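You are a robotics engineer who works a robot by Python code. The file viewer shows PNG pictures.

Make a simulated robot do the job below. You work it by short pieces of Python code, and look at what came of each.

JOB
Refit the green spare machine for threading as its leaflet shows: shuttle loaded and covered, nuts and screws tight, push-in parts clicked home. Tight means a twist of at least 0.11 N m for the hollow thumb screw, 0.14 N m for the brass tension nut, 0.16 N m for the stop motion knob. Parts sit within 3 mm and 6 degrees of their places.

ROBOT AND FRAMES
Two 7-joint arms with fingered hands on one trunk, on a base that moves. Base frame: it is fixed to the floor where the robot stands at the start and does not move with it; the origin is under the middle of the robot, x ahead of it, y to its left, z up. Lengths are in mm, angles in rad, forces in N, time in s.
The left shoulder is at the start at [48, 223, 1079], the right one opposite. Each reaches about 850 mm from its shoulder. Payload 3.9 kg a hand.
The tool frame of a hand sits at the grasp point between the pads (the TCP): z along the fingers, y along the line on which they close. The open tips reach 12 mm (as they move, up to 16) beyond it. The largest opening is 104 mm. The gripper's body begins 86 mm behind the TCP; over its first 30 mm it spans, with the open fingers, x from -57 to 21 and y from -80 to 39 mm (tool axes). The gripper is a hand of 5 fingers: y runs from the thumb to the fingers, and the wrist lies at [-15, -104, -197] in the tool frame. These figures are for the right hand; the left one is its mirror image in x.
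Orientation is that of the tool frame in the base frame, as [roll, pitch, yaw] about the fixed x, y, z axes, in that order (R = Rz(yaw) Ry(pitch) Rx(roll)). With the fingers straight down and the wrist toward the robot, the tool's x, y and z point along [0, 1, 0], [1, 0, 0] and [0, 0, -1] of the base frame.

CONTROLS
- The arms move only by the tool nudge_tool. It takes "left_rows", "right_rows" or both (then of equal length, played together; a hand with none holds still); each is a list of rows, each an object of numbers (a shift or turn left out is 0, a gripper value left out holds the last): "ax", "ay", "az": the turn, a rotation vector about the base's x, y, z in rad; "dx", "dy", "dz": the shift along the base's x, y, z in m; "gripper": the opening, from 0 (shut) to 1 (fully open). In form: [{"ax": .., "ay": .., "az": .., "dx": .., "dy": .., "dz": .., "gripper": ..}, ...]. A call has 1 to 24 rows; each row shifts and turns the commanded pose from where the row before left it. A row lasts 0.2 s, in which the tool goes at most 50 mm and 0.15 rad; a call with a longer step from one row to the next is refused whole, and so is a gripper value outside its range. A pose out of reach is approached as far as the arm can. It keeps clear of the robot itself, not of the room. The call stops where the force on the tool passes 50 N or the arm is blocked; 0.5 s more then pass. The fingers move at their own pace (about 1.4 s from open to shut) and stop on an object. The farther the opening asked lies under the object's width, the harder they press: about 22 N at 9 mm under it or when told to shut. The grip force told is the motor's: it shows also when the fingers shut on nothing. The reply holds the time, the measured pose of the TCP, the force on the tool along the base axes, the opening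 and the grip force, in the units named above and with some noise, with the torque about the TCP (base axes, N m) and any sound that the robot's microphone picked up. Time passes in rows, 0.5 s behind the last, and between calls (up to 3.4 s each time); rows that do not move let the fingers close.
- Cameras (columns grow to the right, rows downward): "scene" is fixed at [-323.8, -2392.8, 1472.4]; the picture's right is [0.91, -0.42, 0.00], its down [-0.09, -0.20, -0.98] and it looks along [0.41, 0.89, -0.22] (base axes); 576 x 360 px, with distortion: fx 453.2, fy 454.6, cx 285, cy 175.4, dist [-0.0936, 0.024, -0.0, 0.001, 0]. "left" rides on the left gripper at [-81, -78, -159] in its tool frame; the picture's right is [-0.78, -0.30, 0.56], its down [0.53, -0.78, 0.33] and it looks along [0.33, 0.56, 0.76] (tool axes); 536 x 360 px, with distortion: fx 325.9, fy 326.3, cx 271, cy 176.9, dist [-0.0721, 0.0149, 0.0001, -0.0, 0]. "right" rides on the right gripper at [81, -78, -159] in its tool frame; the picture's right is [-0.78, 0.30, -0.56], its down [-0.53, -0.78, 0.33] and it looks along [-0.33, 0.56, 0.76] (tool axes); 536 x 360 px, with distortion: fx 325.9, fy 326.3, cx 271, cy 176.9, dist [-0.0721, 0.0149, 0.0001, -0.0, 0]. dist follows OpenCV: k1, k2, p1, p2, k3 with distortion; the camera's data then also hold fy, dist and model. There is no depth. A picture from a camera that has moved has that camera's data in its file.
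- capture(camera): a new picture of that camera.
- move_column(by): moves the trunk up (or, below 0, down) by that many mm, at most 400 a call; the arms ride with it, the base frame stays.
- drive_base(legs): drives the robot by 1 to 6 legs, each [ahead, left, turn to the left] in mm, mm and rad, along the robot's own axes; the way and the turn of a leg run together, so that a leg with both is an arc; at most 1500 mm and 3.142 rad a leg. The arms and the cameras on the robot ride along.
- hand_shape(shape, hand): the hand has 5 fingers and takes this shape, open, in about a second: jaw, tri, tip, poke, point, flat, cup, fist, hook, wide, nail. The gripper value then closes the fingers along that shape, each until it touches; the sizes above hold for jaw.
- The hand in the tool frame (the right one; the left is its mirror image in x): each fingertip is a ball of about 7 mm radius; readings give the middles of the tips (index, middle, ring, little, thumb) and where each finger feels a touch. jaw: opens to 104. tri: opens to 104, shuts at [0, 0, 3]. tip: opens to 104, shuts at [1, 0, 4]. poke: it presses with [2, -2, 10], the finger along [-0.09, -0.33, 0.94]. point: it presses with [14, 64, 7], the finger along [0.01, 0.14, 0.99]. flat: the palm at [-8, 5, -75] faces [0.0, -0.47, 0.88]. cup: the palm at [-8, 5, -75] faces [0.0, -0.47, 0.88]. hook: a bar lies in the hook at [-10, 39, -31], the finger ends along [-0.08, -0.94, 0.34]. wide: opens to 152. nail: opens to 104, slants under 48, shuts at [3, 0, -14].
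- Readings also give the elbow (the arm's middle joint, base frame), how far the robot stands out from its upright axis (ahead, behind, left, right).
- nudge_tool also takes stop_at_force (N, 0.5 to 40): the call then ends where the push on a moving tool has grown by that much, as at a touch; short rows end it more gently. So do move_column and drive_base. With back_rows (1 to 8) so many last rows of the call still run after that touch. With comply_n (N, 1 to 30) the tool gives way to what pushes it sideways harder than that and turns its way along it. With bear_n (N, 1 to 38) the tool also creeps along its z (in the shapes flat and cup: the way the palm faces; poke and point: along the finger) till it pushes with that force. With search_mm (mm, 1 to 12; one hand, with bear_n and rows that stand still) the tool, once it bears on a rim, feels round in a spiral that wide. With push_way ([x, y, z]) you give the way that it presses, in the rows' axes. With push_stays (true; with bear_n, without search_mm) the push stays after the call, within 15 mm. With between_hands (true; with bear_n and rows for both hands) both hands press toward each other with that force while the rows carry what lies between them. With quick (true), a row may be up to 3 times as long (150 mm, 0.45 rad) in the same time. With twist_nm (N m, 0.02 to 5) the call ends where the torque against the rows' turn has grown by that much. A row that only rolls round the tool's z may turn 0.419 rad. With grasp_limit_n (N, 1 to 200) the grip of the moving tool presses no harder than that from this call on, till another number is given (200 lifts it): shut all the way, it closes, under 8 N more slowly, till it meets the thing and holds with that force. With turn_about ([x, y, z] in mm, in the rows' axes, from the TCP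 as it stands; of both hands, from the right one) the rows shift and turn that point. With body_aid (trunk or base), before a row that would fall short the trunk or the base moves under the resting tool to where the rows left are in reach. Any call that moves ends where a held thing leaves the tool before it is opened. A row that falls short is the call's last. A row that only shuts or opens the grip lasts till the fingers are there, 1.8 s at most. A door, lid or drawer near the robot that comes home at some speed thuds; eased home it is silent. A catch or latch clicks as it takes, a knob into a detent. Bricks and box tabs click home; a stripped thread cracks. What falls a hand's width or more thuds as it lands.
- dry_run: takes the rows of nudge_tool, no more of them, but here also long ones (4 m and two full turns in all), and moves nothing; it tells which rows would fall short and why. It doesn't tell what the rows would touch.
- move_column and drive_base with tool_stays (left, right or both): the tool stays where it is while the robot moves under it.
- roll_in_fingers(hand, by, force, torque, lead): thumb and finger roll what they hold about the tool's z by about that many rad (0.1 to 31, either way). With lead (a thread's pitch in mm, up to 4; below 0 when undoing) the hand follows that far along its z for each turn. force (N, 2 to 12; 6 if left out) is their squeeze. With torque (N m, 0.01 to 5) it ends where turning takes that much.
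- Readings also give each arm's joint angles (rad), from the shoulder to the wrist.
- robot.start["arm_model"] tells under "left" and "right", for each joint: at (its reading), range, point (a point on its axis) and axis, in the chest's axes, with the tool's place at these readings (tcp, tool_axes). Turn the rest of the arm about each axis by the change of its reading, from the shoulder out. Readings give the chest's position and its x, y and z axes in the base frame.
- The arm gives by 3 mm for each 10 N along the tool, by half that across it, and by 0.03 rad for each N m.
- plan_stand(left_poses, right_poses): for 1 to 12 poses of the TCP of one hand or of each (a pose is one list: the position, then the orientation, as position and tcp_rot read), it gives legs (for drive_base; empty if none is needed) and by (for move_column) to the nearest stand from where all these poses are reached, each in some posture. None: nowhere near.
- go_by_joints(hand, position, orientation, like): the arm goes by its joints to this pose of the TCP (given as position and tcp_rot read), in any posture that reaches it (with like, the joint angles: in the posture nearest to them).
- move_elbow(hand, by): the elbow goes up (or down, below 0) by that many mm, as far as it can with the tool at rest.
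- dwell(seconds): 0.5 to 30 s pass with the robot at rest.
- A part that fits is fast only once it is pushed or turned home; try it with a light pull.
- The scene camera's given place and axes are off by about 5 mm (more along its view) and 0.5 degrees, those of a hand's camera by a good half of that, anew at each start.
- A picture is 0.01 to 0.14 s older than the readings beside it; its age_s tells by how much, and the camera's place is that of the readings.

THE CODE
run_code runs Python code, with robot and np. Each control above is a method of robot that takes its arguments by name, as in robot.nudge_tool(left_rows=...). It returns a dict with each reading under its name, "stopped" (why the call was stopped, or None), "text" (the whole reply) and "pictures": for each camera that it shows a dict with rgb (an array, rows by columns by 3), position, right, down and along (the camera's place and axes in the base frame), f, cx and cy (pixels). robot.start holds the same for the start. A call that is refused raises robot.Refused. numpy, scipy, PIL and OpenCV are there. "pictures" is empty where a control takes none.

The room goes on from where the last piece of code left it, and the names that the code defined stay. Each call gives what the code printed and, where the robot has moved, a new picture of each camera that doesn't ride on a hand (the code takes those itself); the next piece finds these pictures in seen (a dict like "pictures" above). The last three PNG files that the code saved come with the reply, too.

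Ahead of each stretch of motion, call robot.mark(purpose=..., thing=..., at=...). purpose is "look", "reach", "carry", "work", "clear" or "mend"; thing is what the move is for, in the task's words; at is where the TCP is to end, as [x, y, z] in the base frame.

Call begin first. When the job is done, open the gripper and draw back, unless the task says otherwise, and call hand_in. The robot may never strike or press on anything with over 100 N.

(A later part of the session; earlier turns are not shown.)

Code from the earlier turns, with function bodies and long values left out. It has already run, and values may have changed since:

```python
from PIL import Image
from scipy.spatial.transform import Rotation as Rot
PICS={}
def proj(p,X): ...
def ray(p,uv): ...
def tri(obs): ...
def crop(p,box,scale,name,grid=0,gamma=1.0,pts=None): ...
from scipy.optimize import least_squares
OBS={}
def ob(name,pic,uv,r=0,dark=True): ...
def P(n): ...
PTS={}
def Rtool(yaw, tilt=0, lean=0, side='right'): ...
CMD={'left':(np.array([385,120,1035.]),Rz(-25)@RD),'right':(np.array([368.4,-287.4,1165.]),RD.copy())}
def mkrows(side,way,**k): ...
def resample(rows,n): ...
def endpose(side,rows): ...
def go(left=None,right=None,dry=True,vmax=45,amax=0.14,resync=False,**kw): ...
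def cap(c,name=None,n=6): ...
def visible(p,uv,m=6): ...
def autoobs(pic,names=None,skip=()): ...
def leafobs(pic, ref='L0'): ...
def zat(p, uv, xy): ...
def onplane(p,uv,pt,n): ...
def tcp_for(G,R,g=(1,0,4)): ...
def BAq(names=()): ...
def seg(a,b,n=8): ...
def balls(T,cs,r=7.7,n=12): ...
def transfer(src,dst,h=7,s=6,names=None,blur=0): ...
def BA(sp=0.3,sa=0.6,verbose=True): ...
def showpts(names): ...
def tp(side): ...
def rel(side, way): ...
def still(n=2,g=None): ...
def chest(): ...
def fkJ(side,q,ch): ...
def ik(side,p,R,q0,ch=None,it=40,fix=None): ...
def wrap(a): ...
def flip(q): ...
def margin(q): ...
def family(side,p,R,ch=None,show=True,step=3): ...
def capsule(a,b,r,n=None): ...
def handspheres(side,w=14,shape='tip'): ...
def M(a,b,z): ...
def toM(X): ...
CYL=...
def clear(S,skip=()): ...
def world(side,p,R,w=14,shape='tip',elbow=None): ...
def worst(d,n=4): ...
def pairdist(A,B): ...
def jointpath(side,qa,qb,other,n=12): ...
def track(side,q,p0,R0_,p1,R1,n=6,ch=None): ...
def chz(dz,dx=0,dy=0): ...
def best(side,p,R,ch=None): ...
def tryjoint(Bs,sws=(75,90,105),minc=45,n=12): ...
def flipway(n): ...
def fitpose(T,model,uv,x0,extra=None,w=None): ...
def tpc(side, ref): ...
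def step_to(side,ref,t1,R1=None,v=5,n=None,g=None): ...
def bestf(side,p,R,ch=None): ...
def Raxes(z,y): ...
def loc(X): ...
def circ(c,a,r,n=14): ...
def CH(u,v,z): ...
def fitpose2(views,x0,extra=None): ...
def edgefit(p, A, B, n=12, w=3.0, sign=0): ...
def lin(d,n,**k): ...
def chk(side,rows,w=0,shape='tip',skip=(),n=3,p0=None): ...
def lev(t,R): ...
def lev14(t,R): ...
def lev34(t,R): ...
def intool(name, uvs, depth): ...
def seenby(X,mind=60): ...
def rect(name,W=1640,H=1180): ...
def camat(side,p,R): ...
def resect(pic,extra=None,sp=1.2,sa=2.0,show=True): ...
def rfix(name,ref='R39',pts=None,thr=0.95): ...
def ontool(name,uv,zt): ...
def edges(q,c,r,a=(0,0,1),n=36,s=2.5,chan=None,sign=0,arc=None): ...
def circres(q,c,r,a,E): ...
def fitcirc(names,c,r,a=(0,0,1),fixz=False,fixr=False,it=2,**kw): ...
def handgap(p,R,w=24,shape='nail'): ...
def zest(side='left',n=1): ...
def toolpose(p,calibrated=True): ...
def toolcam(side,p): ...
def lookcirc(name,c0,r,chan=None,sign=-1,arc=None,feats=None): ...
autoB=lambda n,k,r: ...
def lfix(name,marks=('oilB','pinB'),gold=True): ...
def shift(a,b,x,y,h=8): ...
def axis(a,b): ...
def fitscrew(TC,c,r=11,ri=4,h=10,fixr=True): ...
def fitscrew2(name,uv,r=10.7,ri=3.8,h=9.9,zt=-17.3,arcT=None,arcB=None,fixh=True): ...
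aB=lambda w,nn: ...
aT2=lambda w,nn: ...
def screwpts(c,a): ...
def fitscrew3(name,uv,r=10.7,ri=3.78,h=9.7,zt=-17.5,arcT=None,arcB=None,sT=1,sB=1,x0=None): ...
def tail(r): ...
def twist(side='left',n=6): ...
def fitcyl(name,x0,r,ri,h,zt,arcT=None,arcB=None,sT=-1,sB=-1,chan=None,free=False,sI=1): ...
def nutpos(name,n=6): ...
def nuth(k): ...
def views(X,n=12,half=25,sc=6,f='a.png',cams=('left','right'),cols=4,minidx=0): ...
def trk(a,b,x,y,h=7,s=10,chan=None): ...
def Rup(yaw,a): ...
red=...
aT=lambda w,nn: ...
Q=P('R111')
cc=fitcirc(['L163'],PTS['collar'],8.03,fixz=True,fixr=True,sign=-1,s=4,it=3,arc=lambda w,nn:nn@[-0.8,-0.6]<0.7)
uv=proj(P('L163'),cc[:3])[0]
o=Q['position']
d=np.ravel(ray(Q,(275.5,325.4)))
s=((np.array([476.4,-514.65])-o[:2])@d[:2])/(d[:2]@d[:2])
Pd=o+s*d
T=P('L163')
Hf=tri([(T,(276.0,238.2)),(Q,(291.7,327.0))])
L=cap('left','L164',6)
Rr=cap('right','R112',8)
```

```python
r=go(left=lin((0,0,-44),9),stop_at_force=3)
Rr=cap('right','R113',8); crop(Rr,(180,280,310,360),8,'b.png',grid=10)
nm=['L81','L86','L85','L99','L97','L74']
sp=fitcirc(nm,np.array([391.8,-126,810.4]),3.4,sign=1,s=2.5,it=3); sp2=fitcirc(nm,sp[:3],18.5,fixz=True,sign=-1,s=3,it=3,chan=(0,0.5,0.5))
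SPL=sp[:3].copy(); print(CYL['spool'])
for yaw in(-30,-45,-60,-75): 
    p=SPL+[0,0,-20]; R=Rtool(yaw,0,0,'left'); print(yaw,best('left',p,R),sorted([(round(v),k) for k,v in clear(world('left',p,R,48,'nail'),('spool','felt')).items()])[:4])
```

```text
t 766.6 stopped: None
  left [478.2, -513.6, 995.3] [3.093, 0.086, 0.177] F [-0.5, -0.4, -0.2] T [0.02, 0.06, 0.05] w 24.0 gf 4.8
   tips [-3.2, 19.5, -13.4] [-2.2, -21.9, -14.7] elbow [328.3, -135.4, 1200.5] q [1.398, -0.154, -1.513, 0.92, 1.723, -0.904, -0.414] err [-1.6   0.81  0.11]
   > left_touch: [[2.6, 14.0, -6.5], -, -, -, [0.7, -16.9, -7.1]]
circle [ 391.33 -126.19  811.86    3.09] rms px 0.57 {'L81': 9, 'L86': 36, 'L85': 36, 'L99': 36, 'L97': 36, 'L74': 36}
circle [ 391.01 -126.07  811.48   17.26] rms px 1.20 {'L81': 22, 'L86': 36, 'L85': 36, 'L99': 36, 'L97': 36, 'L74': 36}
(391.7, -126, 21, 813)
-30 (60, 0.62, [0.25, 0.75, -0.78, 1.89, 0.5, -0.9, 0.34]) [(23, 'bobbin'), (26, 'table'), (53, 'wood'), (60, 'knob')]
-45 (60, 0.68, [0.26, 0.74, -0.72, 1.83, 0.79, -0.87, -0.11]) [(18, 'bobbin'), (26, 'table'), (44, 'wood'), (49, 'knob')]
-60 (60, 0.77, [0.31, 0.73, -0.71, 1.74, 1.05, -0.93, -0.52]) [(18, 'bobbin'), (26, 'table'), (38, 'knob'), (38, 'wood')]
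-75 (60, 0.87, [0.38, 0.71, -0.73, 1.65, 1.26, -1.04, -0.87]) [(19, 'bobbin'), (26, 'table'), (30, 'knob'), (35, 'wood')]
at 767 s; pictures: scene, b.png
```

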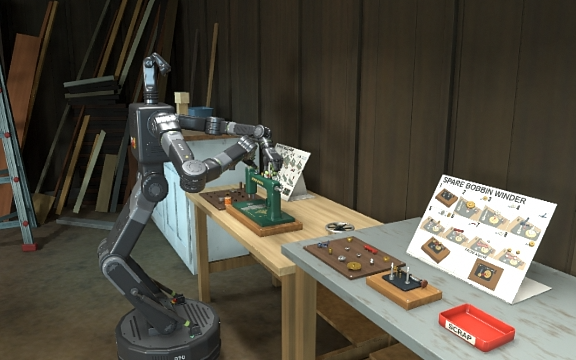

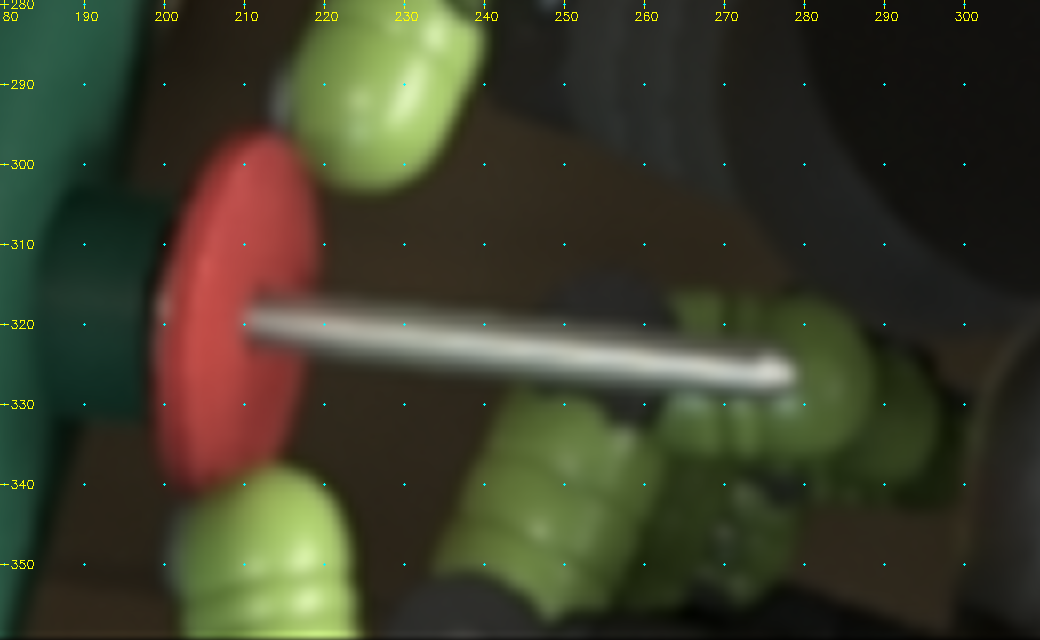

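```python
CYL['felt']=(476.4,-514.6,16,1004.6); CYL['pin']=(476.4,-514.6,2.5,1056.5); CYL.pop('bobbin',None)
robot.mark(purpose='clear',thing='red felt',at=[479,-515,1065])
r=go(left=[{'gripper':0.40}],grasp_limit_n=200)
t0,_=tp('left'); R0=CMD['left'][1]
RF=Rtool(-55,0,0,'left'); gS=np.array([-1.5,-1.0,0]); tS=SPL-RF@gS; tS[2]=819
way=rel('left',[(t0+[0,0,68],R0,0.46,34),((460,-380,1085),Rtool(-72,0,0,'left'),0.46,45),((410,-200,1050),Rtool(-60,0,0,'left'),0.46,48),((394,-130,890),RF,0.46,48),(tS,RF,0.46,36)])
rows=mkrows('left',way)
if chk('left',rows,46,'nail',skip=('felt','spool')):
    robot.mark(purpose='reach',thing='spool',at=[392,-126,790])
    r=go(left=rows)
    L=cap('left','L165',6); crop(L,(220,180,370,320),6,'a.png',grid=10); tt,RR=toolpose(L)
    c=fitcirc(['L165'],SPL,3.1,fixz=True,sign=1,s=5,it=3); ct=RR.T@(c[:3]-tt); print(tt,ct)
    Rr=cap('right','R114',12); crop(Rr,(180,280,310,360),8,'b.png',grid=10)
```

```text
t 768.1 stopped: None
  left [478.1, -513.5, 995.5] [3.092, 0.085, 0.178] F [0.1, -0.1, 0.4] T [-0.02, 0.0, 0.01] w 41.6 gf 0.2
   tips [-0.9, 27.6, -14.1] [0.2, -28.6, -14.8] elbow [328.0, -137.7, 1205.1] q [1.398, -0.154, -1.511, 0.92, 1.723, -0.904, -0.414] err [-1.7   0.91  0.31]
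   > left_mean force: [-0.04, 0.1, 0.09]
   > right_mean force: [-0.29, 0.01, -0.01]
16 rows; least clearance [('pin', (5, 1)), ('oil', (36, 1)), ('head', (38, 11)), ('nbar', (42, 9)), ('arm', (47, 1))]
every row is in reach
t 772.6 stopped: None
  left [394.1, -123.9, 815.4] [3.141, 0.004, 0.607] F [-0.8, -0.6, 0.1] T [0.0, -0.01, 0.0] w 48.6 gf 0.0
   tips [-1.0, 31.0, -14.2] [-0.3, -32.4, -13.9] elbow [195.7, 184.3, 1162.4] q [1.122, 0.944, -1.808, 1.824, 1.026, -0.435, 0.14] err [-0.58  0.89 -1.13]
circle [ 390.63 -125.31  811.86    3.04] rms px 0.07 {'L165': 36}
[ 393.69 -125.2   815.31] [-2.56 -1.65  3.46]
at 773 s; pictures: scene, a.png, b.png
```

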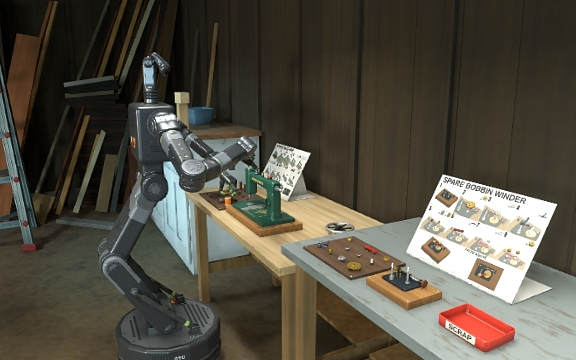

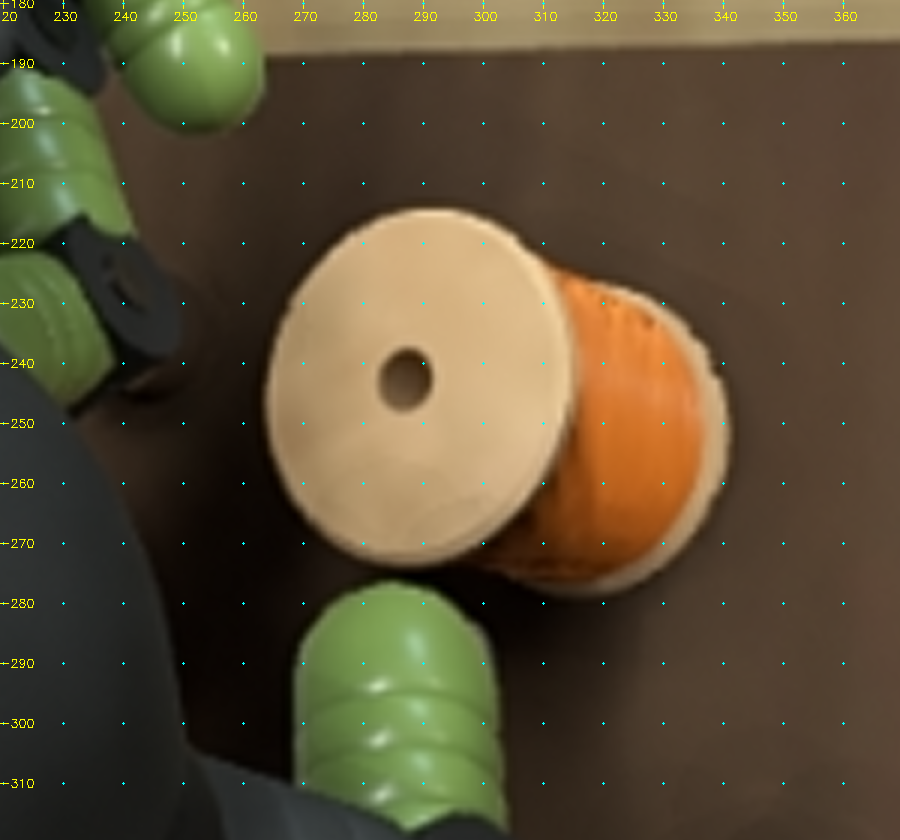

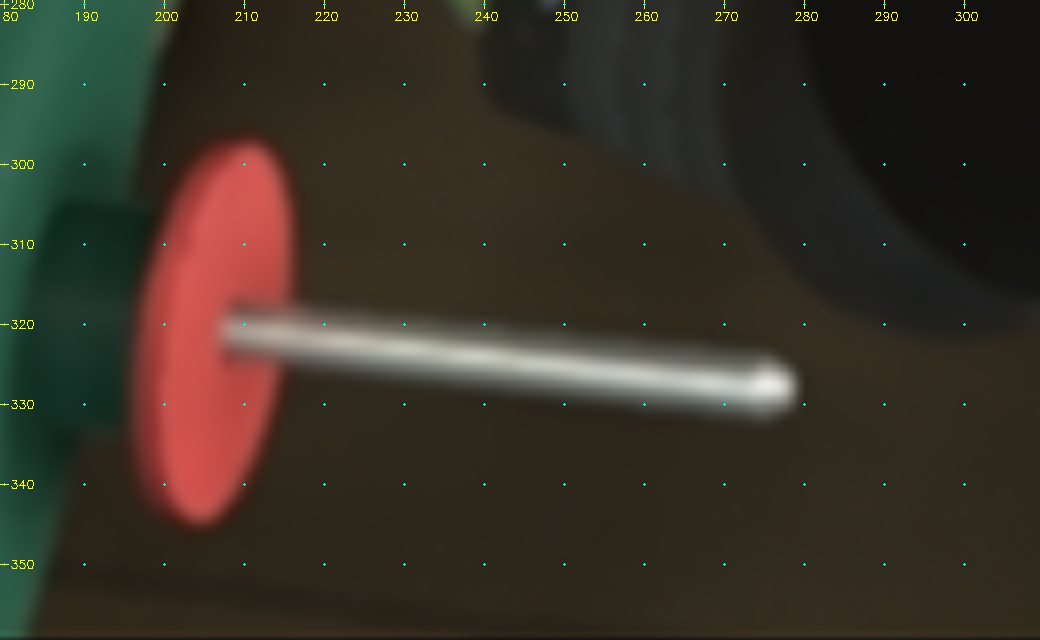

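```python
p0,R0=CMD['left']; d=R0@np.array([-0.7,-0.5,0])
r=go(left=mkrows('left',[(p0+d+[0,0,-27.5],R0,None,10)]))
L=cap('left','L166',4); tt,RR=toolpose(L); c=fitcirc(['L166'],c[:3],3.04,fixz=True,sign=1,s=5,it=3); ct=RR.T@(c[:3]-tt); print(tt,ct)
if np.hypot(*(ct[:2]-gS[:2]))<2.5:
    r=go(left=[{'gripper':0.0}]+still(1),grasp_limit_n=7)
    robot.mark(purpose='carry',thing='spool',at=[478,-515,1022])
    if r['left_grip_width']>20: r=go(left=lin((0,0,10),2)+lin((0,0,40),4))
L2=cap('left','L167',8); Image.fromarray(np.hstack([crop(PICS[k],(205,175,335,305),5,None,grid=10) for k in('L166','L167')])).save('a.png')
```

```text
t 773.6 stopped: None
  left [394.0, -125.6, 789.7] [3.141, 0.004, 0.607] F [0.3, 0.8, 0.5] T [-0.01, 0.04, 0.01] w 48.6 gf 0.0
   tips [-1.0, 31.0, -14.2] [-0.3, -32.4, -13.9] elbow [201.8, 179.1, 1152.1] q [1.091, 0.908, -1.831, 1.761, 0.995, -0.386, 0.15] err [ 0.18 -0.82  0.67]
circle [ 392.11 -126.83  811.86    3.05] rms px 0.09 {'L166': 36}
[ 395.22 -127.46  790.88] [ -2.27  -2.32 -20.96]
t 775.5 stopped: None
  left [393.5, -125.6, 790.1] [3.141, 0.004, 0.607] F [0.0, -0.3, 0.3] T [-0.03, -0.02, -0.01] w 26.3 gf 7.0
   tips [-1.5, 20.1, -12.7] [-1.5, -22.8, -15.3] elbow [201.8, 179.1, 1152.1] q [1.089, 0.909, -1.829, 1.765, 0.991, -0.387, 0.154] err [-0.32 -0.82  1.07]
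   > left_mean force: [-0.09, 0.11, 0.09]
   > left_touch: [[0.4, 15.2, -11.1], -, -, -, [-3.2, -16.2, -14.7]]
   > right_mean force: [0.02, 0.1, -0.15]
t 777.1 stopped: None
  left [393.2, -124.9, 840.7] [3.141, 0.004, 0.607] F [0.1, 0.5, -0.1] T [0.01, -0.03, 0.02] w 26.3 gf 6.8
   tips [-1.5, 20.1, -12.7] [-2.3, -22.7, -14.4] elbow [195.8, 192.3, 1173.9] q [1.18, 0.979, -1.805, 1.89, 1.059, -0.483, 0.145] err [-0.62 -0.12  1.67]
   > left_touch: [[0.5, 15.1, -11.6], -, -, -, [-3.6, -16.9, -14.0]]
at 777 s; pictures: scene, a.png
```

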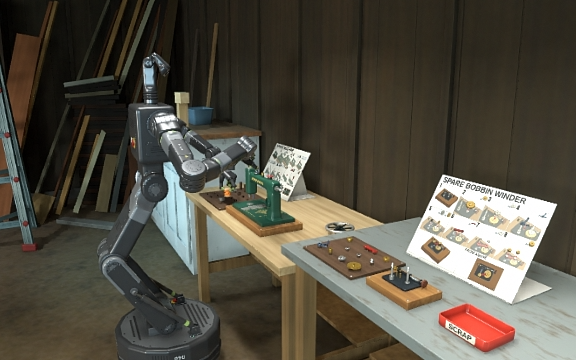

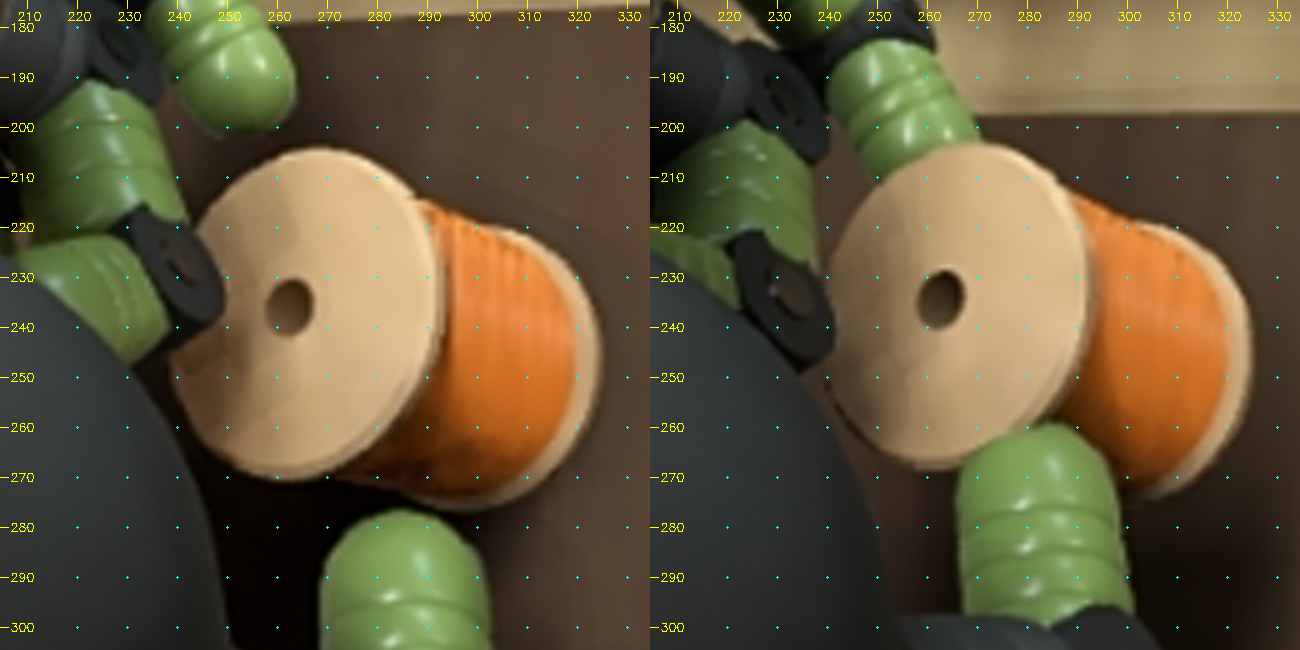

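```python
cSp=ontool('L167',(262.6,234.5),-22); print(cSp); botS=cSp+[0,0,40.7]
RS3=Rtool(-80,0,0,'left'); tgt=np.array([476.4,-514.7,1056.5+7])-RS3@botS
R0=CMD['left'][1]
way=rel('left',[((396,-130,920),R0,None,27),((425,-210,1070),Rtool(-62,0,0,'left'),None,35),((465,-380,1110),Rtool(-74,0,0,'left'),None,36),((478,-500,1102),RS3,None,31),(tgt,RS3,None,13)])
rows=mkrows('left',way); ok=chk('left',rows,26,'nail',skip=('spool',))
def pathgap(rows,w,shape='nail'):
    pp,RR=CMD['left']; pp=pp.copy(); g=[]
    for rw in rows:
        pp=pp+np.array([rw.get('dx',0),rw.get('dy',0),rw.get('dz',0)])*1000; RR=Rot.from_rotvec([rw.get('ax',0),rw.get('ay',0),rw.get('az',0)]).as_matrix()@RR; g.append(handgap(pp,RR,w,shape))
    return round(min(g))
print(pathgap(rows,26))
if ok and len(rows)<=24 and pathgap(rows,26)>30:
    r=go(left=rows)
    L=cap('left','L168',8); Rr=cap('right','R115',10)
    crop(L,(225,190,365,300),7,'a.png',grid=10); crop(Rr,(240,270,370,360),8,'b.png',grid=10); print(toolpose(L)[0])
```

```text
[ -3.25  -2.15 -22.  ]
19 rows; least clearance [('pin', (30, 19)), ('head', (45, 6)), ('nbar', (58, 7)), ('tscrew', (63, 6)), ('pbar', (65, 9))]
every row is in reach
49
t 782.1 stopped: None
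  left [479.9, -518.6, 1078.2] [3.141, -0.001, 0.174] F [-0.1, -0.2, -0.1] T [-0.03, 0.02, 0.01] w 26.2 gf 6.8
   tips [-1.5, 20.1, -12.7] [-1.0, -23.5, -14.9] elbow [329.3, -144.0, 1261.9] q [1.578, -0.171, -1.518, 0.962, 1.733, -0.99, -0.312] err [-1.21 -2.42  0.05]
   > left_touch: [[0.3, 15.8, -10.6], -, -, -, [-2.1, -17.2, -13.1]]
[ 479.72 -518.9  1079.38]
at 782 s; pictures: scene, a.png, b.png
```

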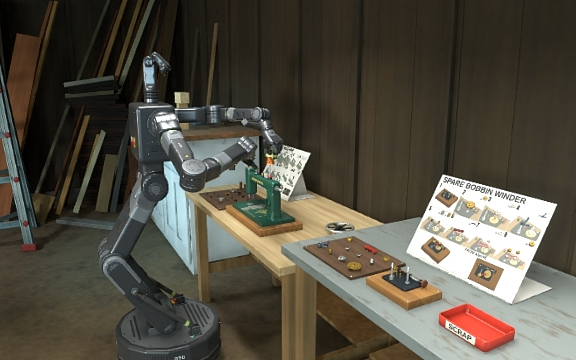

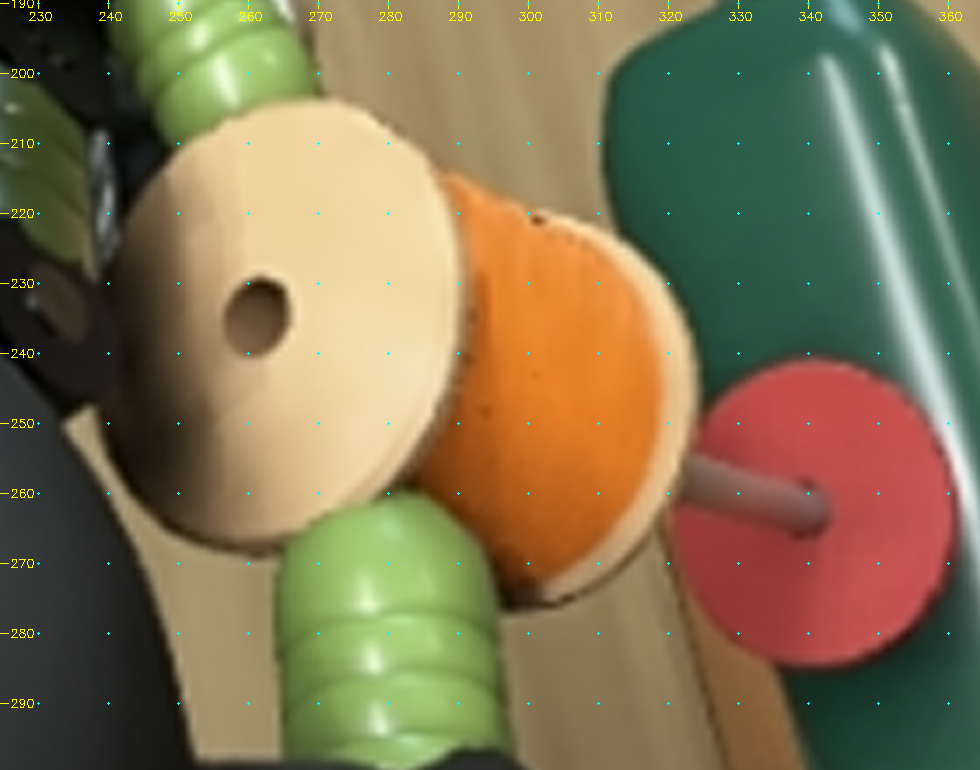

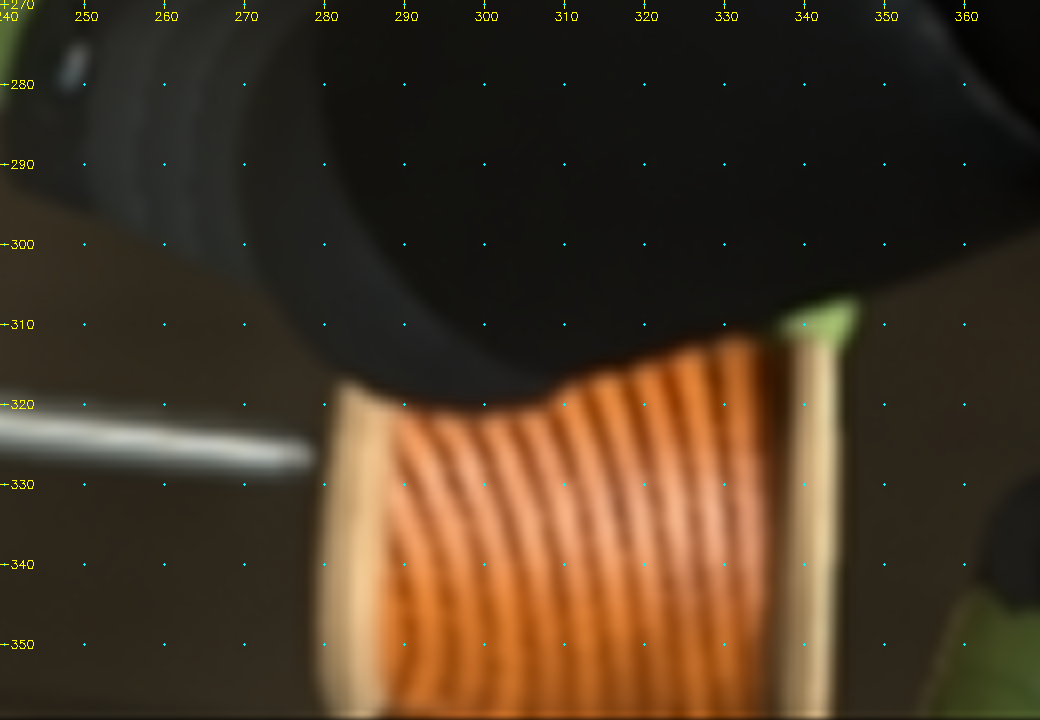

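```python
cr=(0,0.5,0.5)
x1,E1=fitcyl('L166',[-3.2,-3.0,-22,0,0],17.3,3.05,38,-22,chan=cr,free=True,arcT=lambda w,nn:(nn[1]<-0.6 and w[0]<284 and w[0]>246) or (nn[1]>0.6 and 245<w[0]<268),arcB=lambda w,nn:nn@[0.97,0.25]>0.2 and w[0]>303)
p=PICS['L168']
x2,E2=fitcyl('L168',np.r_[x1[:3]+[0.9,0.9,0],x1[3:5]],x1[5],x1[6],x1[7],-22,chan=(0.5,0.5,0),arcT=lambda w,nn:(nn[1]<-0.5 and 272<w[0]<286),arcB=lambda w,nn:nn[0]>0.1 and 304<w[0] and not(246<w[1]<266))
Image.fromarray(np.hstack([crop(PICS['L166'],(230,195,335,285),6,None,pts=E1),crop(PICS['L168'],(230,195,335,285),6,None,pts=E2)])).save('a.png')
PTS['feltc']=np.array([476.4,-514.65,1004.5])
cc=fitcirc(['L168'],PTS['feltc'],15.9,fixz=True,fixr=True,sign=-1,s=5,it=3,chan=red,arc=lambda w,nn:w[0]>327 and nn[0]<0.5); uv=proj(P('L168'),cc[:3])[0]; print(uv)
```

```text
L166 24 30 24 c [ -2.93  -2.93 -22.  ] tilt [-1.7 -1.1] r,ri,h [16.99  3.05 34.85] rms 1.49
L168 5 30 19 c [ -2.5   -1.97 -22.16] tilt [-2.1 -2.8] r,ri,h [16.99  3.05 34.85] rms 1.37
circle [ 475.09 -514.96 1004.5    15.9 ] rms px 0.14 {'L168': 14}
[340.23 262.41]
at 782 s; pictures: a.png
```

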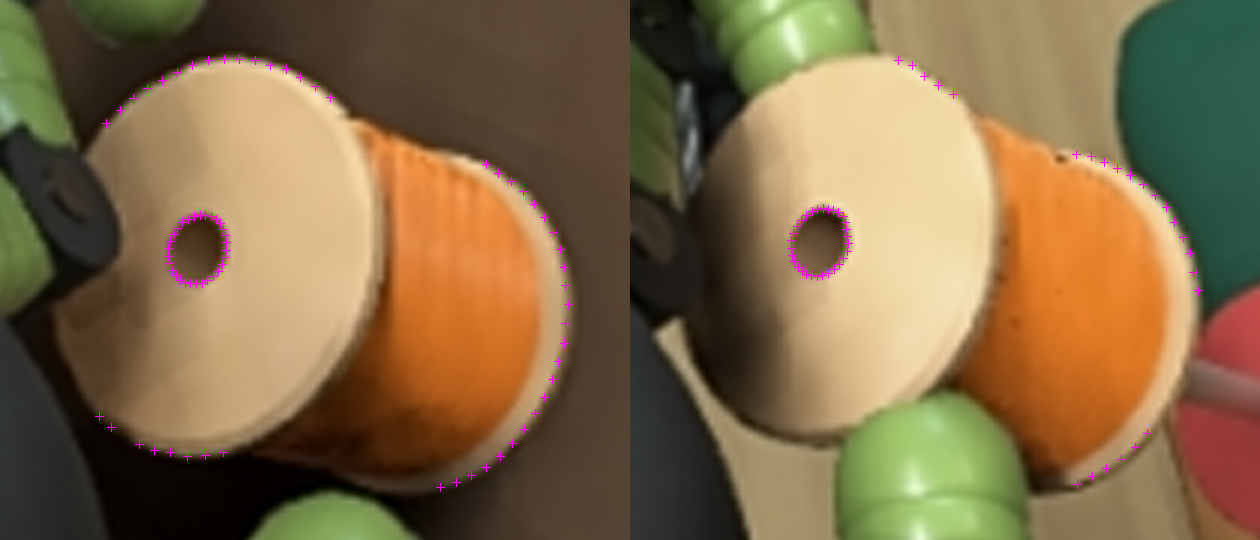

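```python
OBS.setdefault('feltc',{})['L168']=(340.1,262.4); resect('L168'); rfix('R115'); Q=P('R115')
tt,RR=toolpose(PICS['L168']); aSp=axis(x2[3]-x1[3],x2[4]-x1[4]); cSp=x2[:3]; b=tt+RR@(cSp+40.7*aSp); t_=tt+RR@cSp; print(tt,b,t_,RR@aSp)
crop(PICS['R115'],(260,300,360,360),10,'b.png',pts=proj(Q,np.vstack([circ(b,RR@aSp,17,30),circ(t_,RR@aSp,17,30),[[476.4,-514.65,1056.5]]])))
```

```text
L168 1 rms 0.02 [-0.84  0.57  0.02 -0.37 -0.54  0.22]
R115 7 rms 0.07 [ 0.52 -0.56  0.16  0.33  0.62 -0.78]
[ 480.75 -518.5  1079.69] [ 477.5  -515.91 1061.16] [ 477.92 -516.94 1101.84] [-0.01  0.03 -1.  ]
at 782 s; pictures: b.png
```

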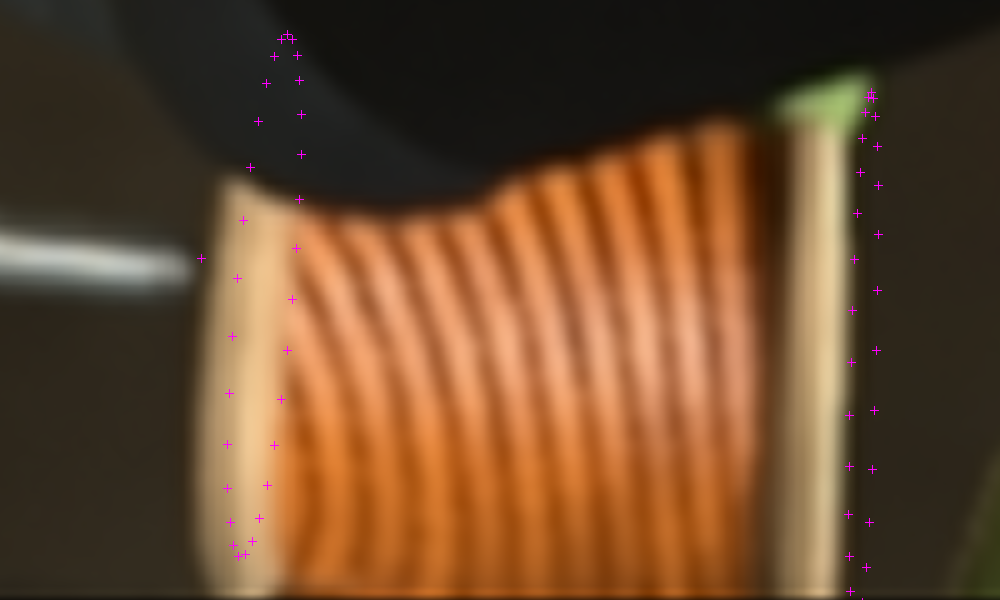

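```python
r=go(left=lin((-1.9,1.9,-1.0),1))
L=cap('left','L169',8); Rr=cap('right','R116',12); rfix('R116'); Q=P('R116')
cc=fitcirc(['L169'],PTS['feltc'],15.9,fixz=True,fixr=True,sign=-1,s=5,it=3,chan=red,arc=lambda w,nn:w[0]>327 and nn[0]<0.5); uv=proj(P('L169'),cc[:3])[0]
OBS['feltc']['L169']=tuple(uv); resect('L169'); tt,RR=toolpose(PICS['L169']); b=tt+RR@(cSp+40.7*aSp); t_=tt+RR@cSp; print(tt,b)
crop(PICS['R116'],(260,300,360,360),10,'b.png',grid=10,pts=proj(Q,np.vstack([circ(b,RR@aSp,17.3,30),circ(t_,RR@aSp,17.3,30),[[476.4,-514.65,1056.5]]])))
crop(L,(225,190,365,300),7,'a.png',grid=10)
```

```text
t 782.8 stopped: None
  left [479.6, -515.0, 1076.7] [3.141, -0.001, 0.176] F [-0.2, 1.3, 0.3] T [0.01, -0.02, -0.01] w 26.2 gf 7.0
   tips [-1.5, 20.1, -12.7] [-1.0, -23.5, -14.9] elbow [332.5, -141.4, 1261.8] q [1.576, -0.159, -1.522, 0.983, 1.728, -0.986, -0.302] err [ 0.39 -0.72 -0.45]
   > left_touch: [[-0.3, 15.6, -10.0], -, -, -, [-1.8, -16.5, -13.2]]
R116 9 rms 0.08 [ 0.41 -0.57  0.07  0.04  0.89 -1.04]
circle [ 475.39 -516.65 1004.5    15.9 ] rms px 0.20 {'L169': 11}
L169 1 rms 0.04 [-0.4   1.86 -0.3  -1.07 -0.22  0.26]
[ 479.49 -515.45 1078.08] [ 476.23 -512.88 1059.55]
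at 783 s; pictures: scene, b.png, a.png
```

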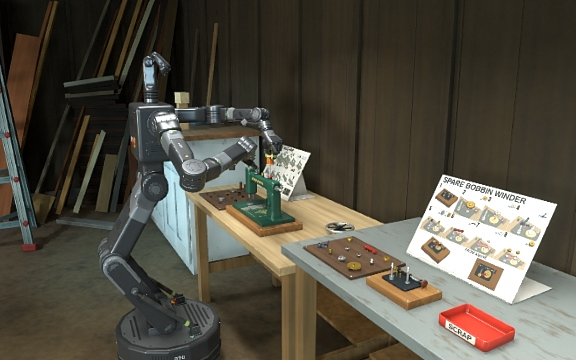

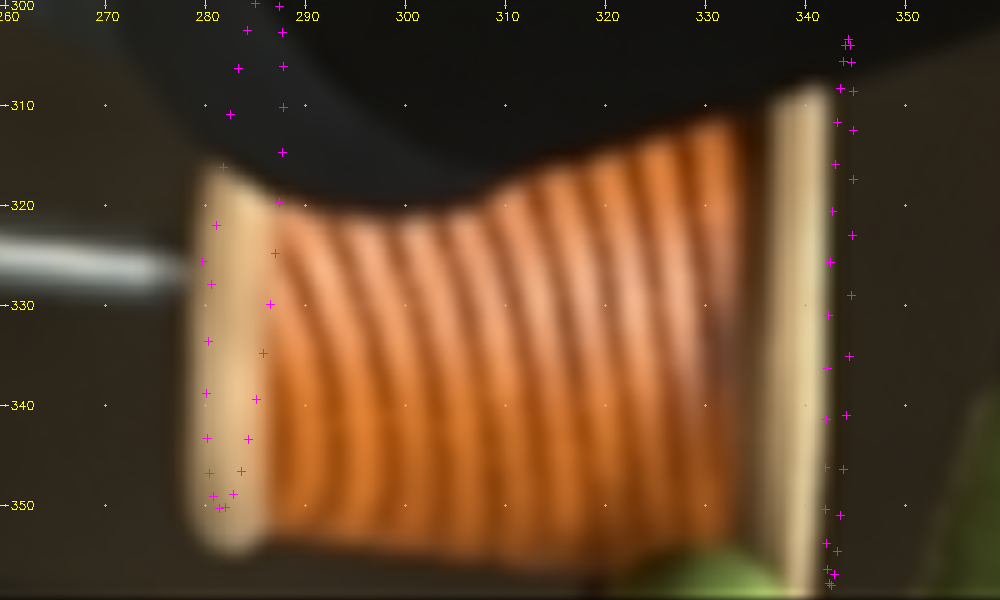

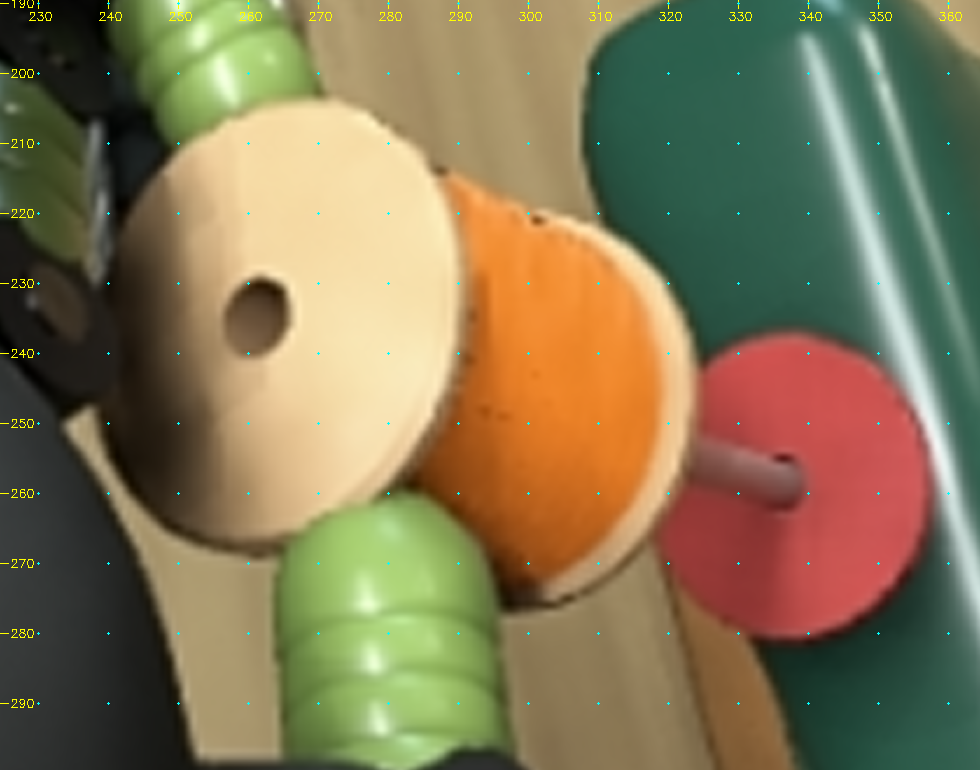

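```python
r=go(left=lin((-0.9,-0.4,-0.8),1)+lin((0,0,-12),6),stop_at_force=2)
L=cap('left','L170',6); Rr=cap('right','R117',8)
crop(Rr,(230,290,350,360),8,'b.png',grid=10); crop(L,(225,190,365,300),7,'a.png',grid=10)
```

```text
t 784.1 stopped: stopped in row 4 (left hand): the force on the tool changed by as much as was asked; the commanded pose now lies on the row's line, as far along as the tool got
  left [477.8, -514.1, 1074.0] [3.141, 0.001, 0.174] F [0.1, 0.5, -0.3] T [0.01, -0.03, 0.03] w 26.3 gf 6.9
   tips [-1.5, 20.1, -12.7] [-2.2, -23.0, -15.4] elbow [332.6, -136.4, 1259.3] q [1.571, -0.155, -1.522, 0.991, 1.721, -0.983, -0.297] err [0. 0. 0.]
   > left_touch: [[-1.3, 16.8, -12.8], -, -, -, [-2.0, -16.4, -12.4]]
   > stopped in row 4 (left hand): the force on the tool changed by as much as was asked; the commanded pose now lies on the row's line, as far along as the tool got
at 784 s; pictures: scene, b.png, a.png
```

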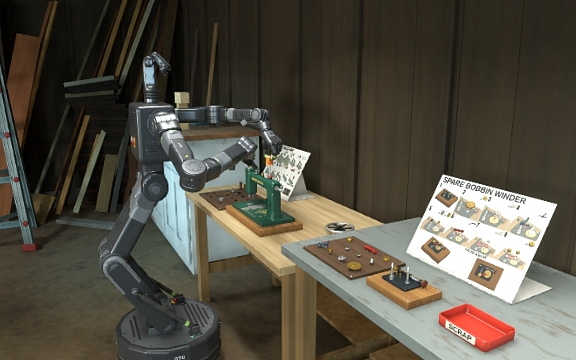

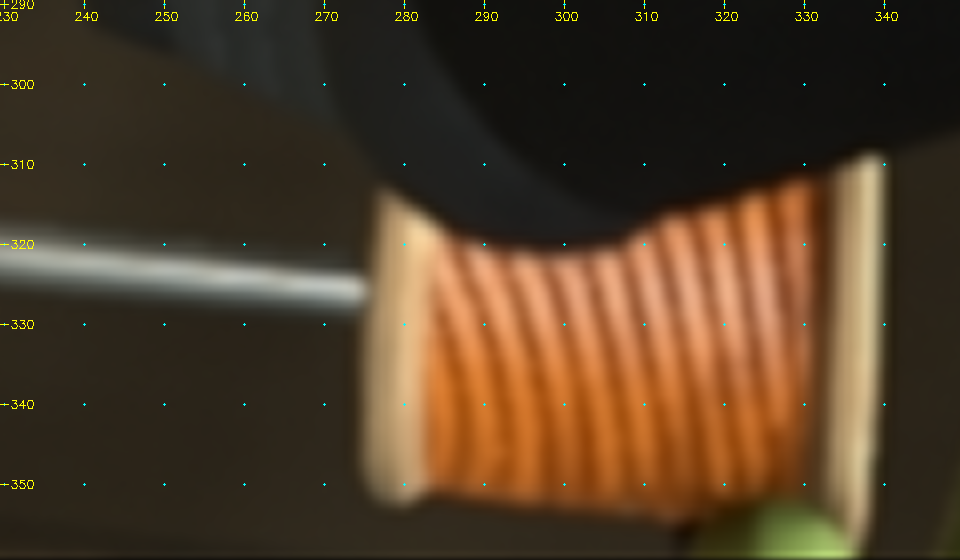

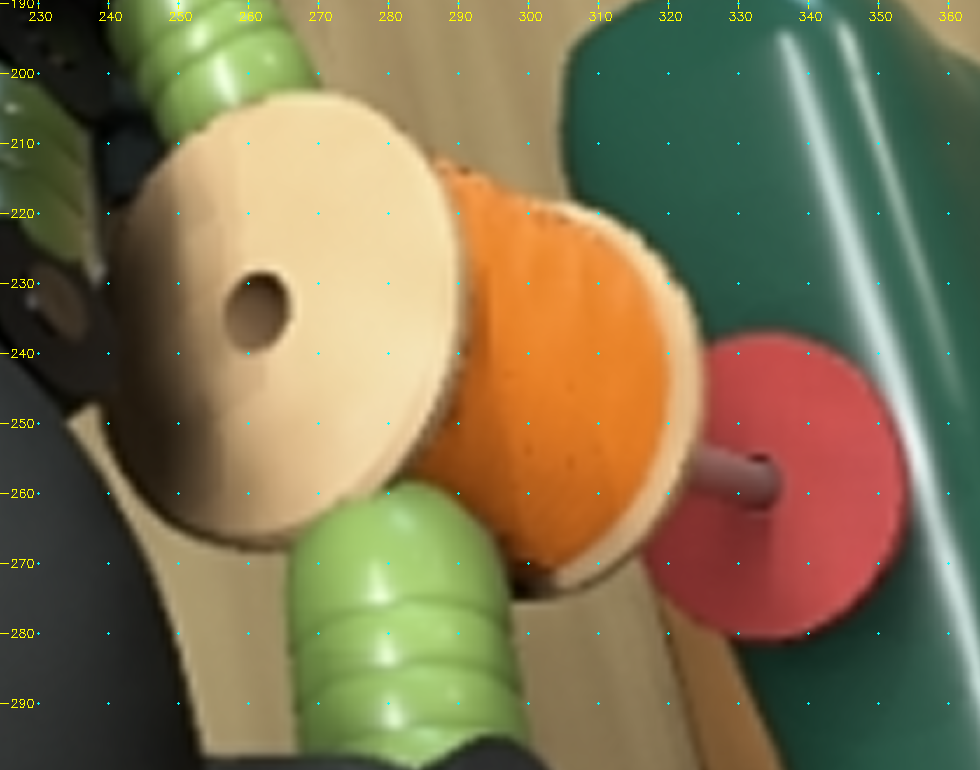

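```python
r=go(left=lin((-0.9,-1.1,0),1)+lin((0,0,-12),6),stop_at_force=2.5)
L=cap('left','L171',6); Rr=cap('right','R118',8)
crop(Rr,(230,290,350,360),8,'b.png',grid=10); crop(L,(225,190,365,300),7,'a.png',grid=10)
```

```text
t 785.4 stopped: stopped in row 4 (left hand): the force on the tool changed by as much as was asked; the commanded pose now lies on the row's line, as far along as the tool got
  left [476.4, -515.9, 1073.8] [3.141, 0.001, 0.174] F [-0.4, 0.3, 0.8] T [0.0, -0.02, 0.03] w 26.4 gf 7.5
   tips [-1.5, 20.1, -12.7] [-2.2, -23.0, -15.4] elbow [330.9, -138.6, 1260.2] q [1.569, -0.159, -1.522, 0.993, 1.717, -0.983, -0.293] err [0. 0. 0.]
   > left_touch: [[-0.9, 15.9, -12.3], -, -, -, [-1.9, -16.5, -12.9]]
   > stopped in row 4 (left hand): the force on the tool changed by as much as was asked; the commanded pose now lies on the row's line, as far along as the tool got
at 785 s; pictures: scene, b.png, a.png
```

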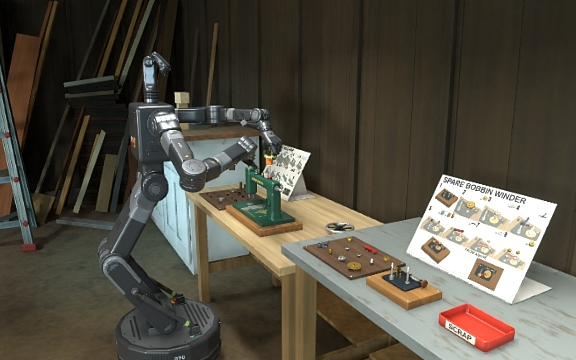

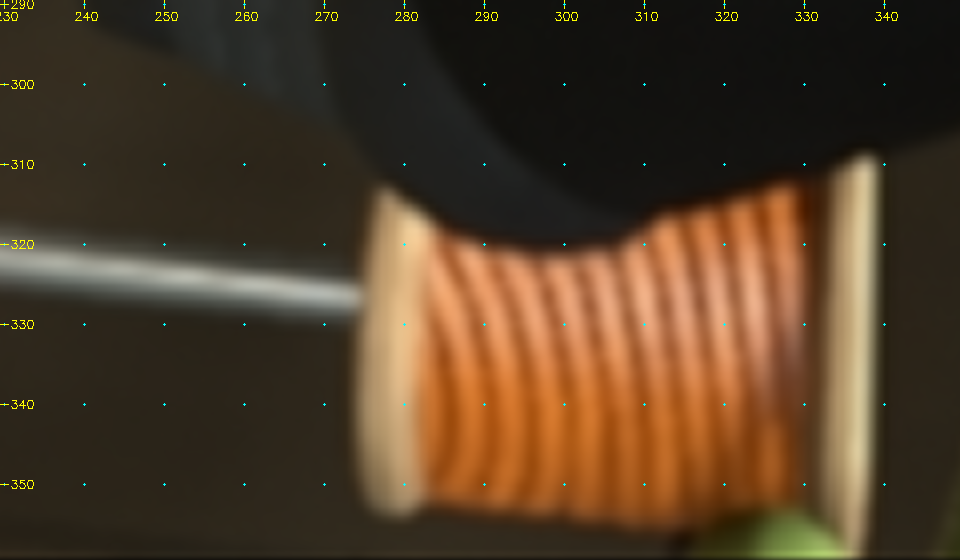

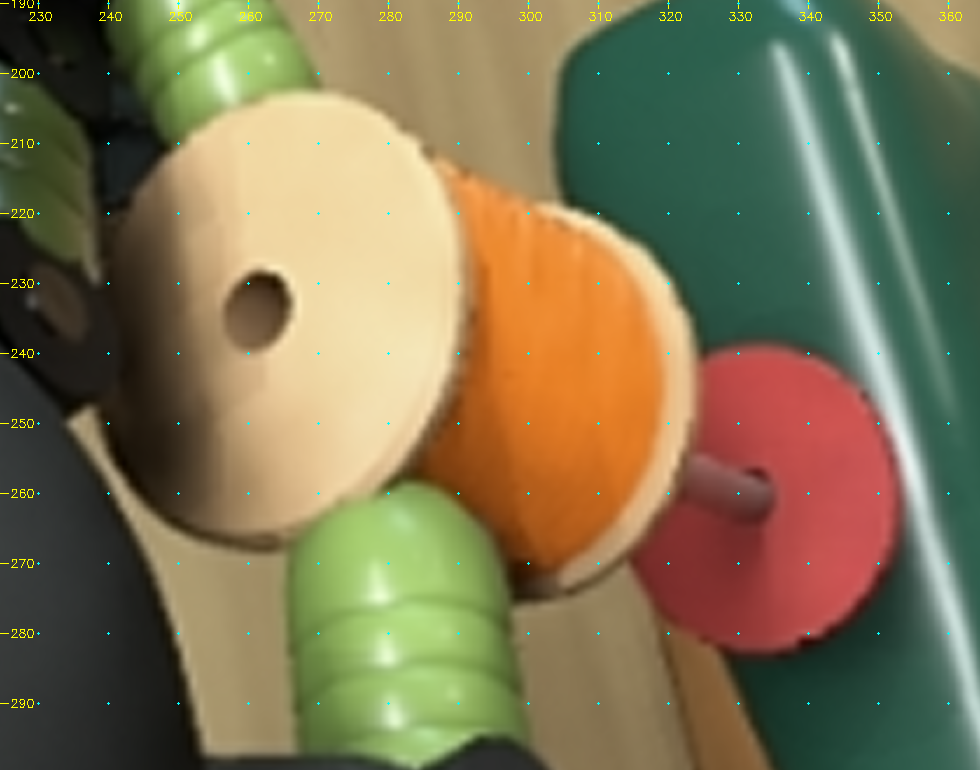

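```python
def spoolfoot(ln,rn,z=1056.0,b0=(476.4,-514.65),show=True):
    cc=fitcirc([ln],PTS['feltc'],15.9,fixz=True,fixr=True,sign=-1,s=5,it=3,chan=red,arc=lambda w,nn:w[0]>327 and nn[0]<0.6); uv=proj(P(ln),cc[:3])[0]
    OBS['feltc'][ln]=tuple(uv); resect(ln); T=P(ln); rfix(rn); Q=P(rn)
    x=np.r_[b0,17.3]
    for s in(5,3,2):
        c=np.r_[x[:2],z]
        E=edges(T,c,x[2],(0,0,1),n=90,s=s,sign=-1,chan=(0,0.6,0.4),arc=lambda w,nn: nn[0]>0.15 and w[0]>306)
        f=lambda x:circres(T,np.r_[x[:2],z],x[2],(0,0,1),E)/0.3
        x=least_squares(f,x,loss='soft_l1').x
    print('foot',x,len(E),np.abs(f(x)).mean()*0.3)
    crop(PICS[ln],(270,205,360,290),10,'a.png',pts=np.vstack([E,proj(T,np.vstack([circ(np.array([476.4,-514.65,zz]),(0,0,1),2.5,8) for zz in(1005,1015,1056)])),proj(T,[np.r_[x[:2],z]])]))
    crop(PICS[rn],(250,300,320,360),13,'b.png',pts=proj(Q,np.vstack([circ(np.r_[x[:2],z],(0,0,1),x[2],40),circ(np.r_[x[:2],z+3],(0,0,1),x[2],40),[[476.4,-514.65,zz] for zz in(1040,1045,1050,1056)]])))
    return x
xf=spoolfoot('L171','R118')
```

```text
circle [ 475.5 -516.  1004.5   15.9] rms px 0.18 {'L171': 10}
L171 1 rms 0.03 [-0.43  1.29 -0.22 -0.81 -0.26  0.22]
R118 7 rms 0.10 [ 0.74  0.02  0.04  2.03 -0.09 -0.29]
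foot [ 475.78 -516.75   17.24] 36 0.24205573298477628
at 785 s; pictures: a.png, b.png
```

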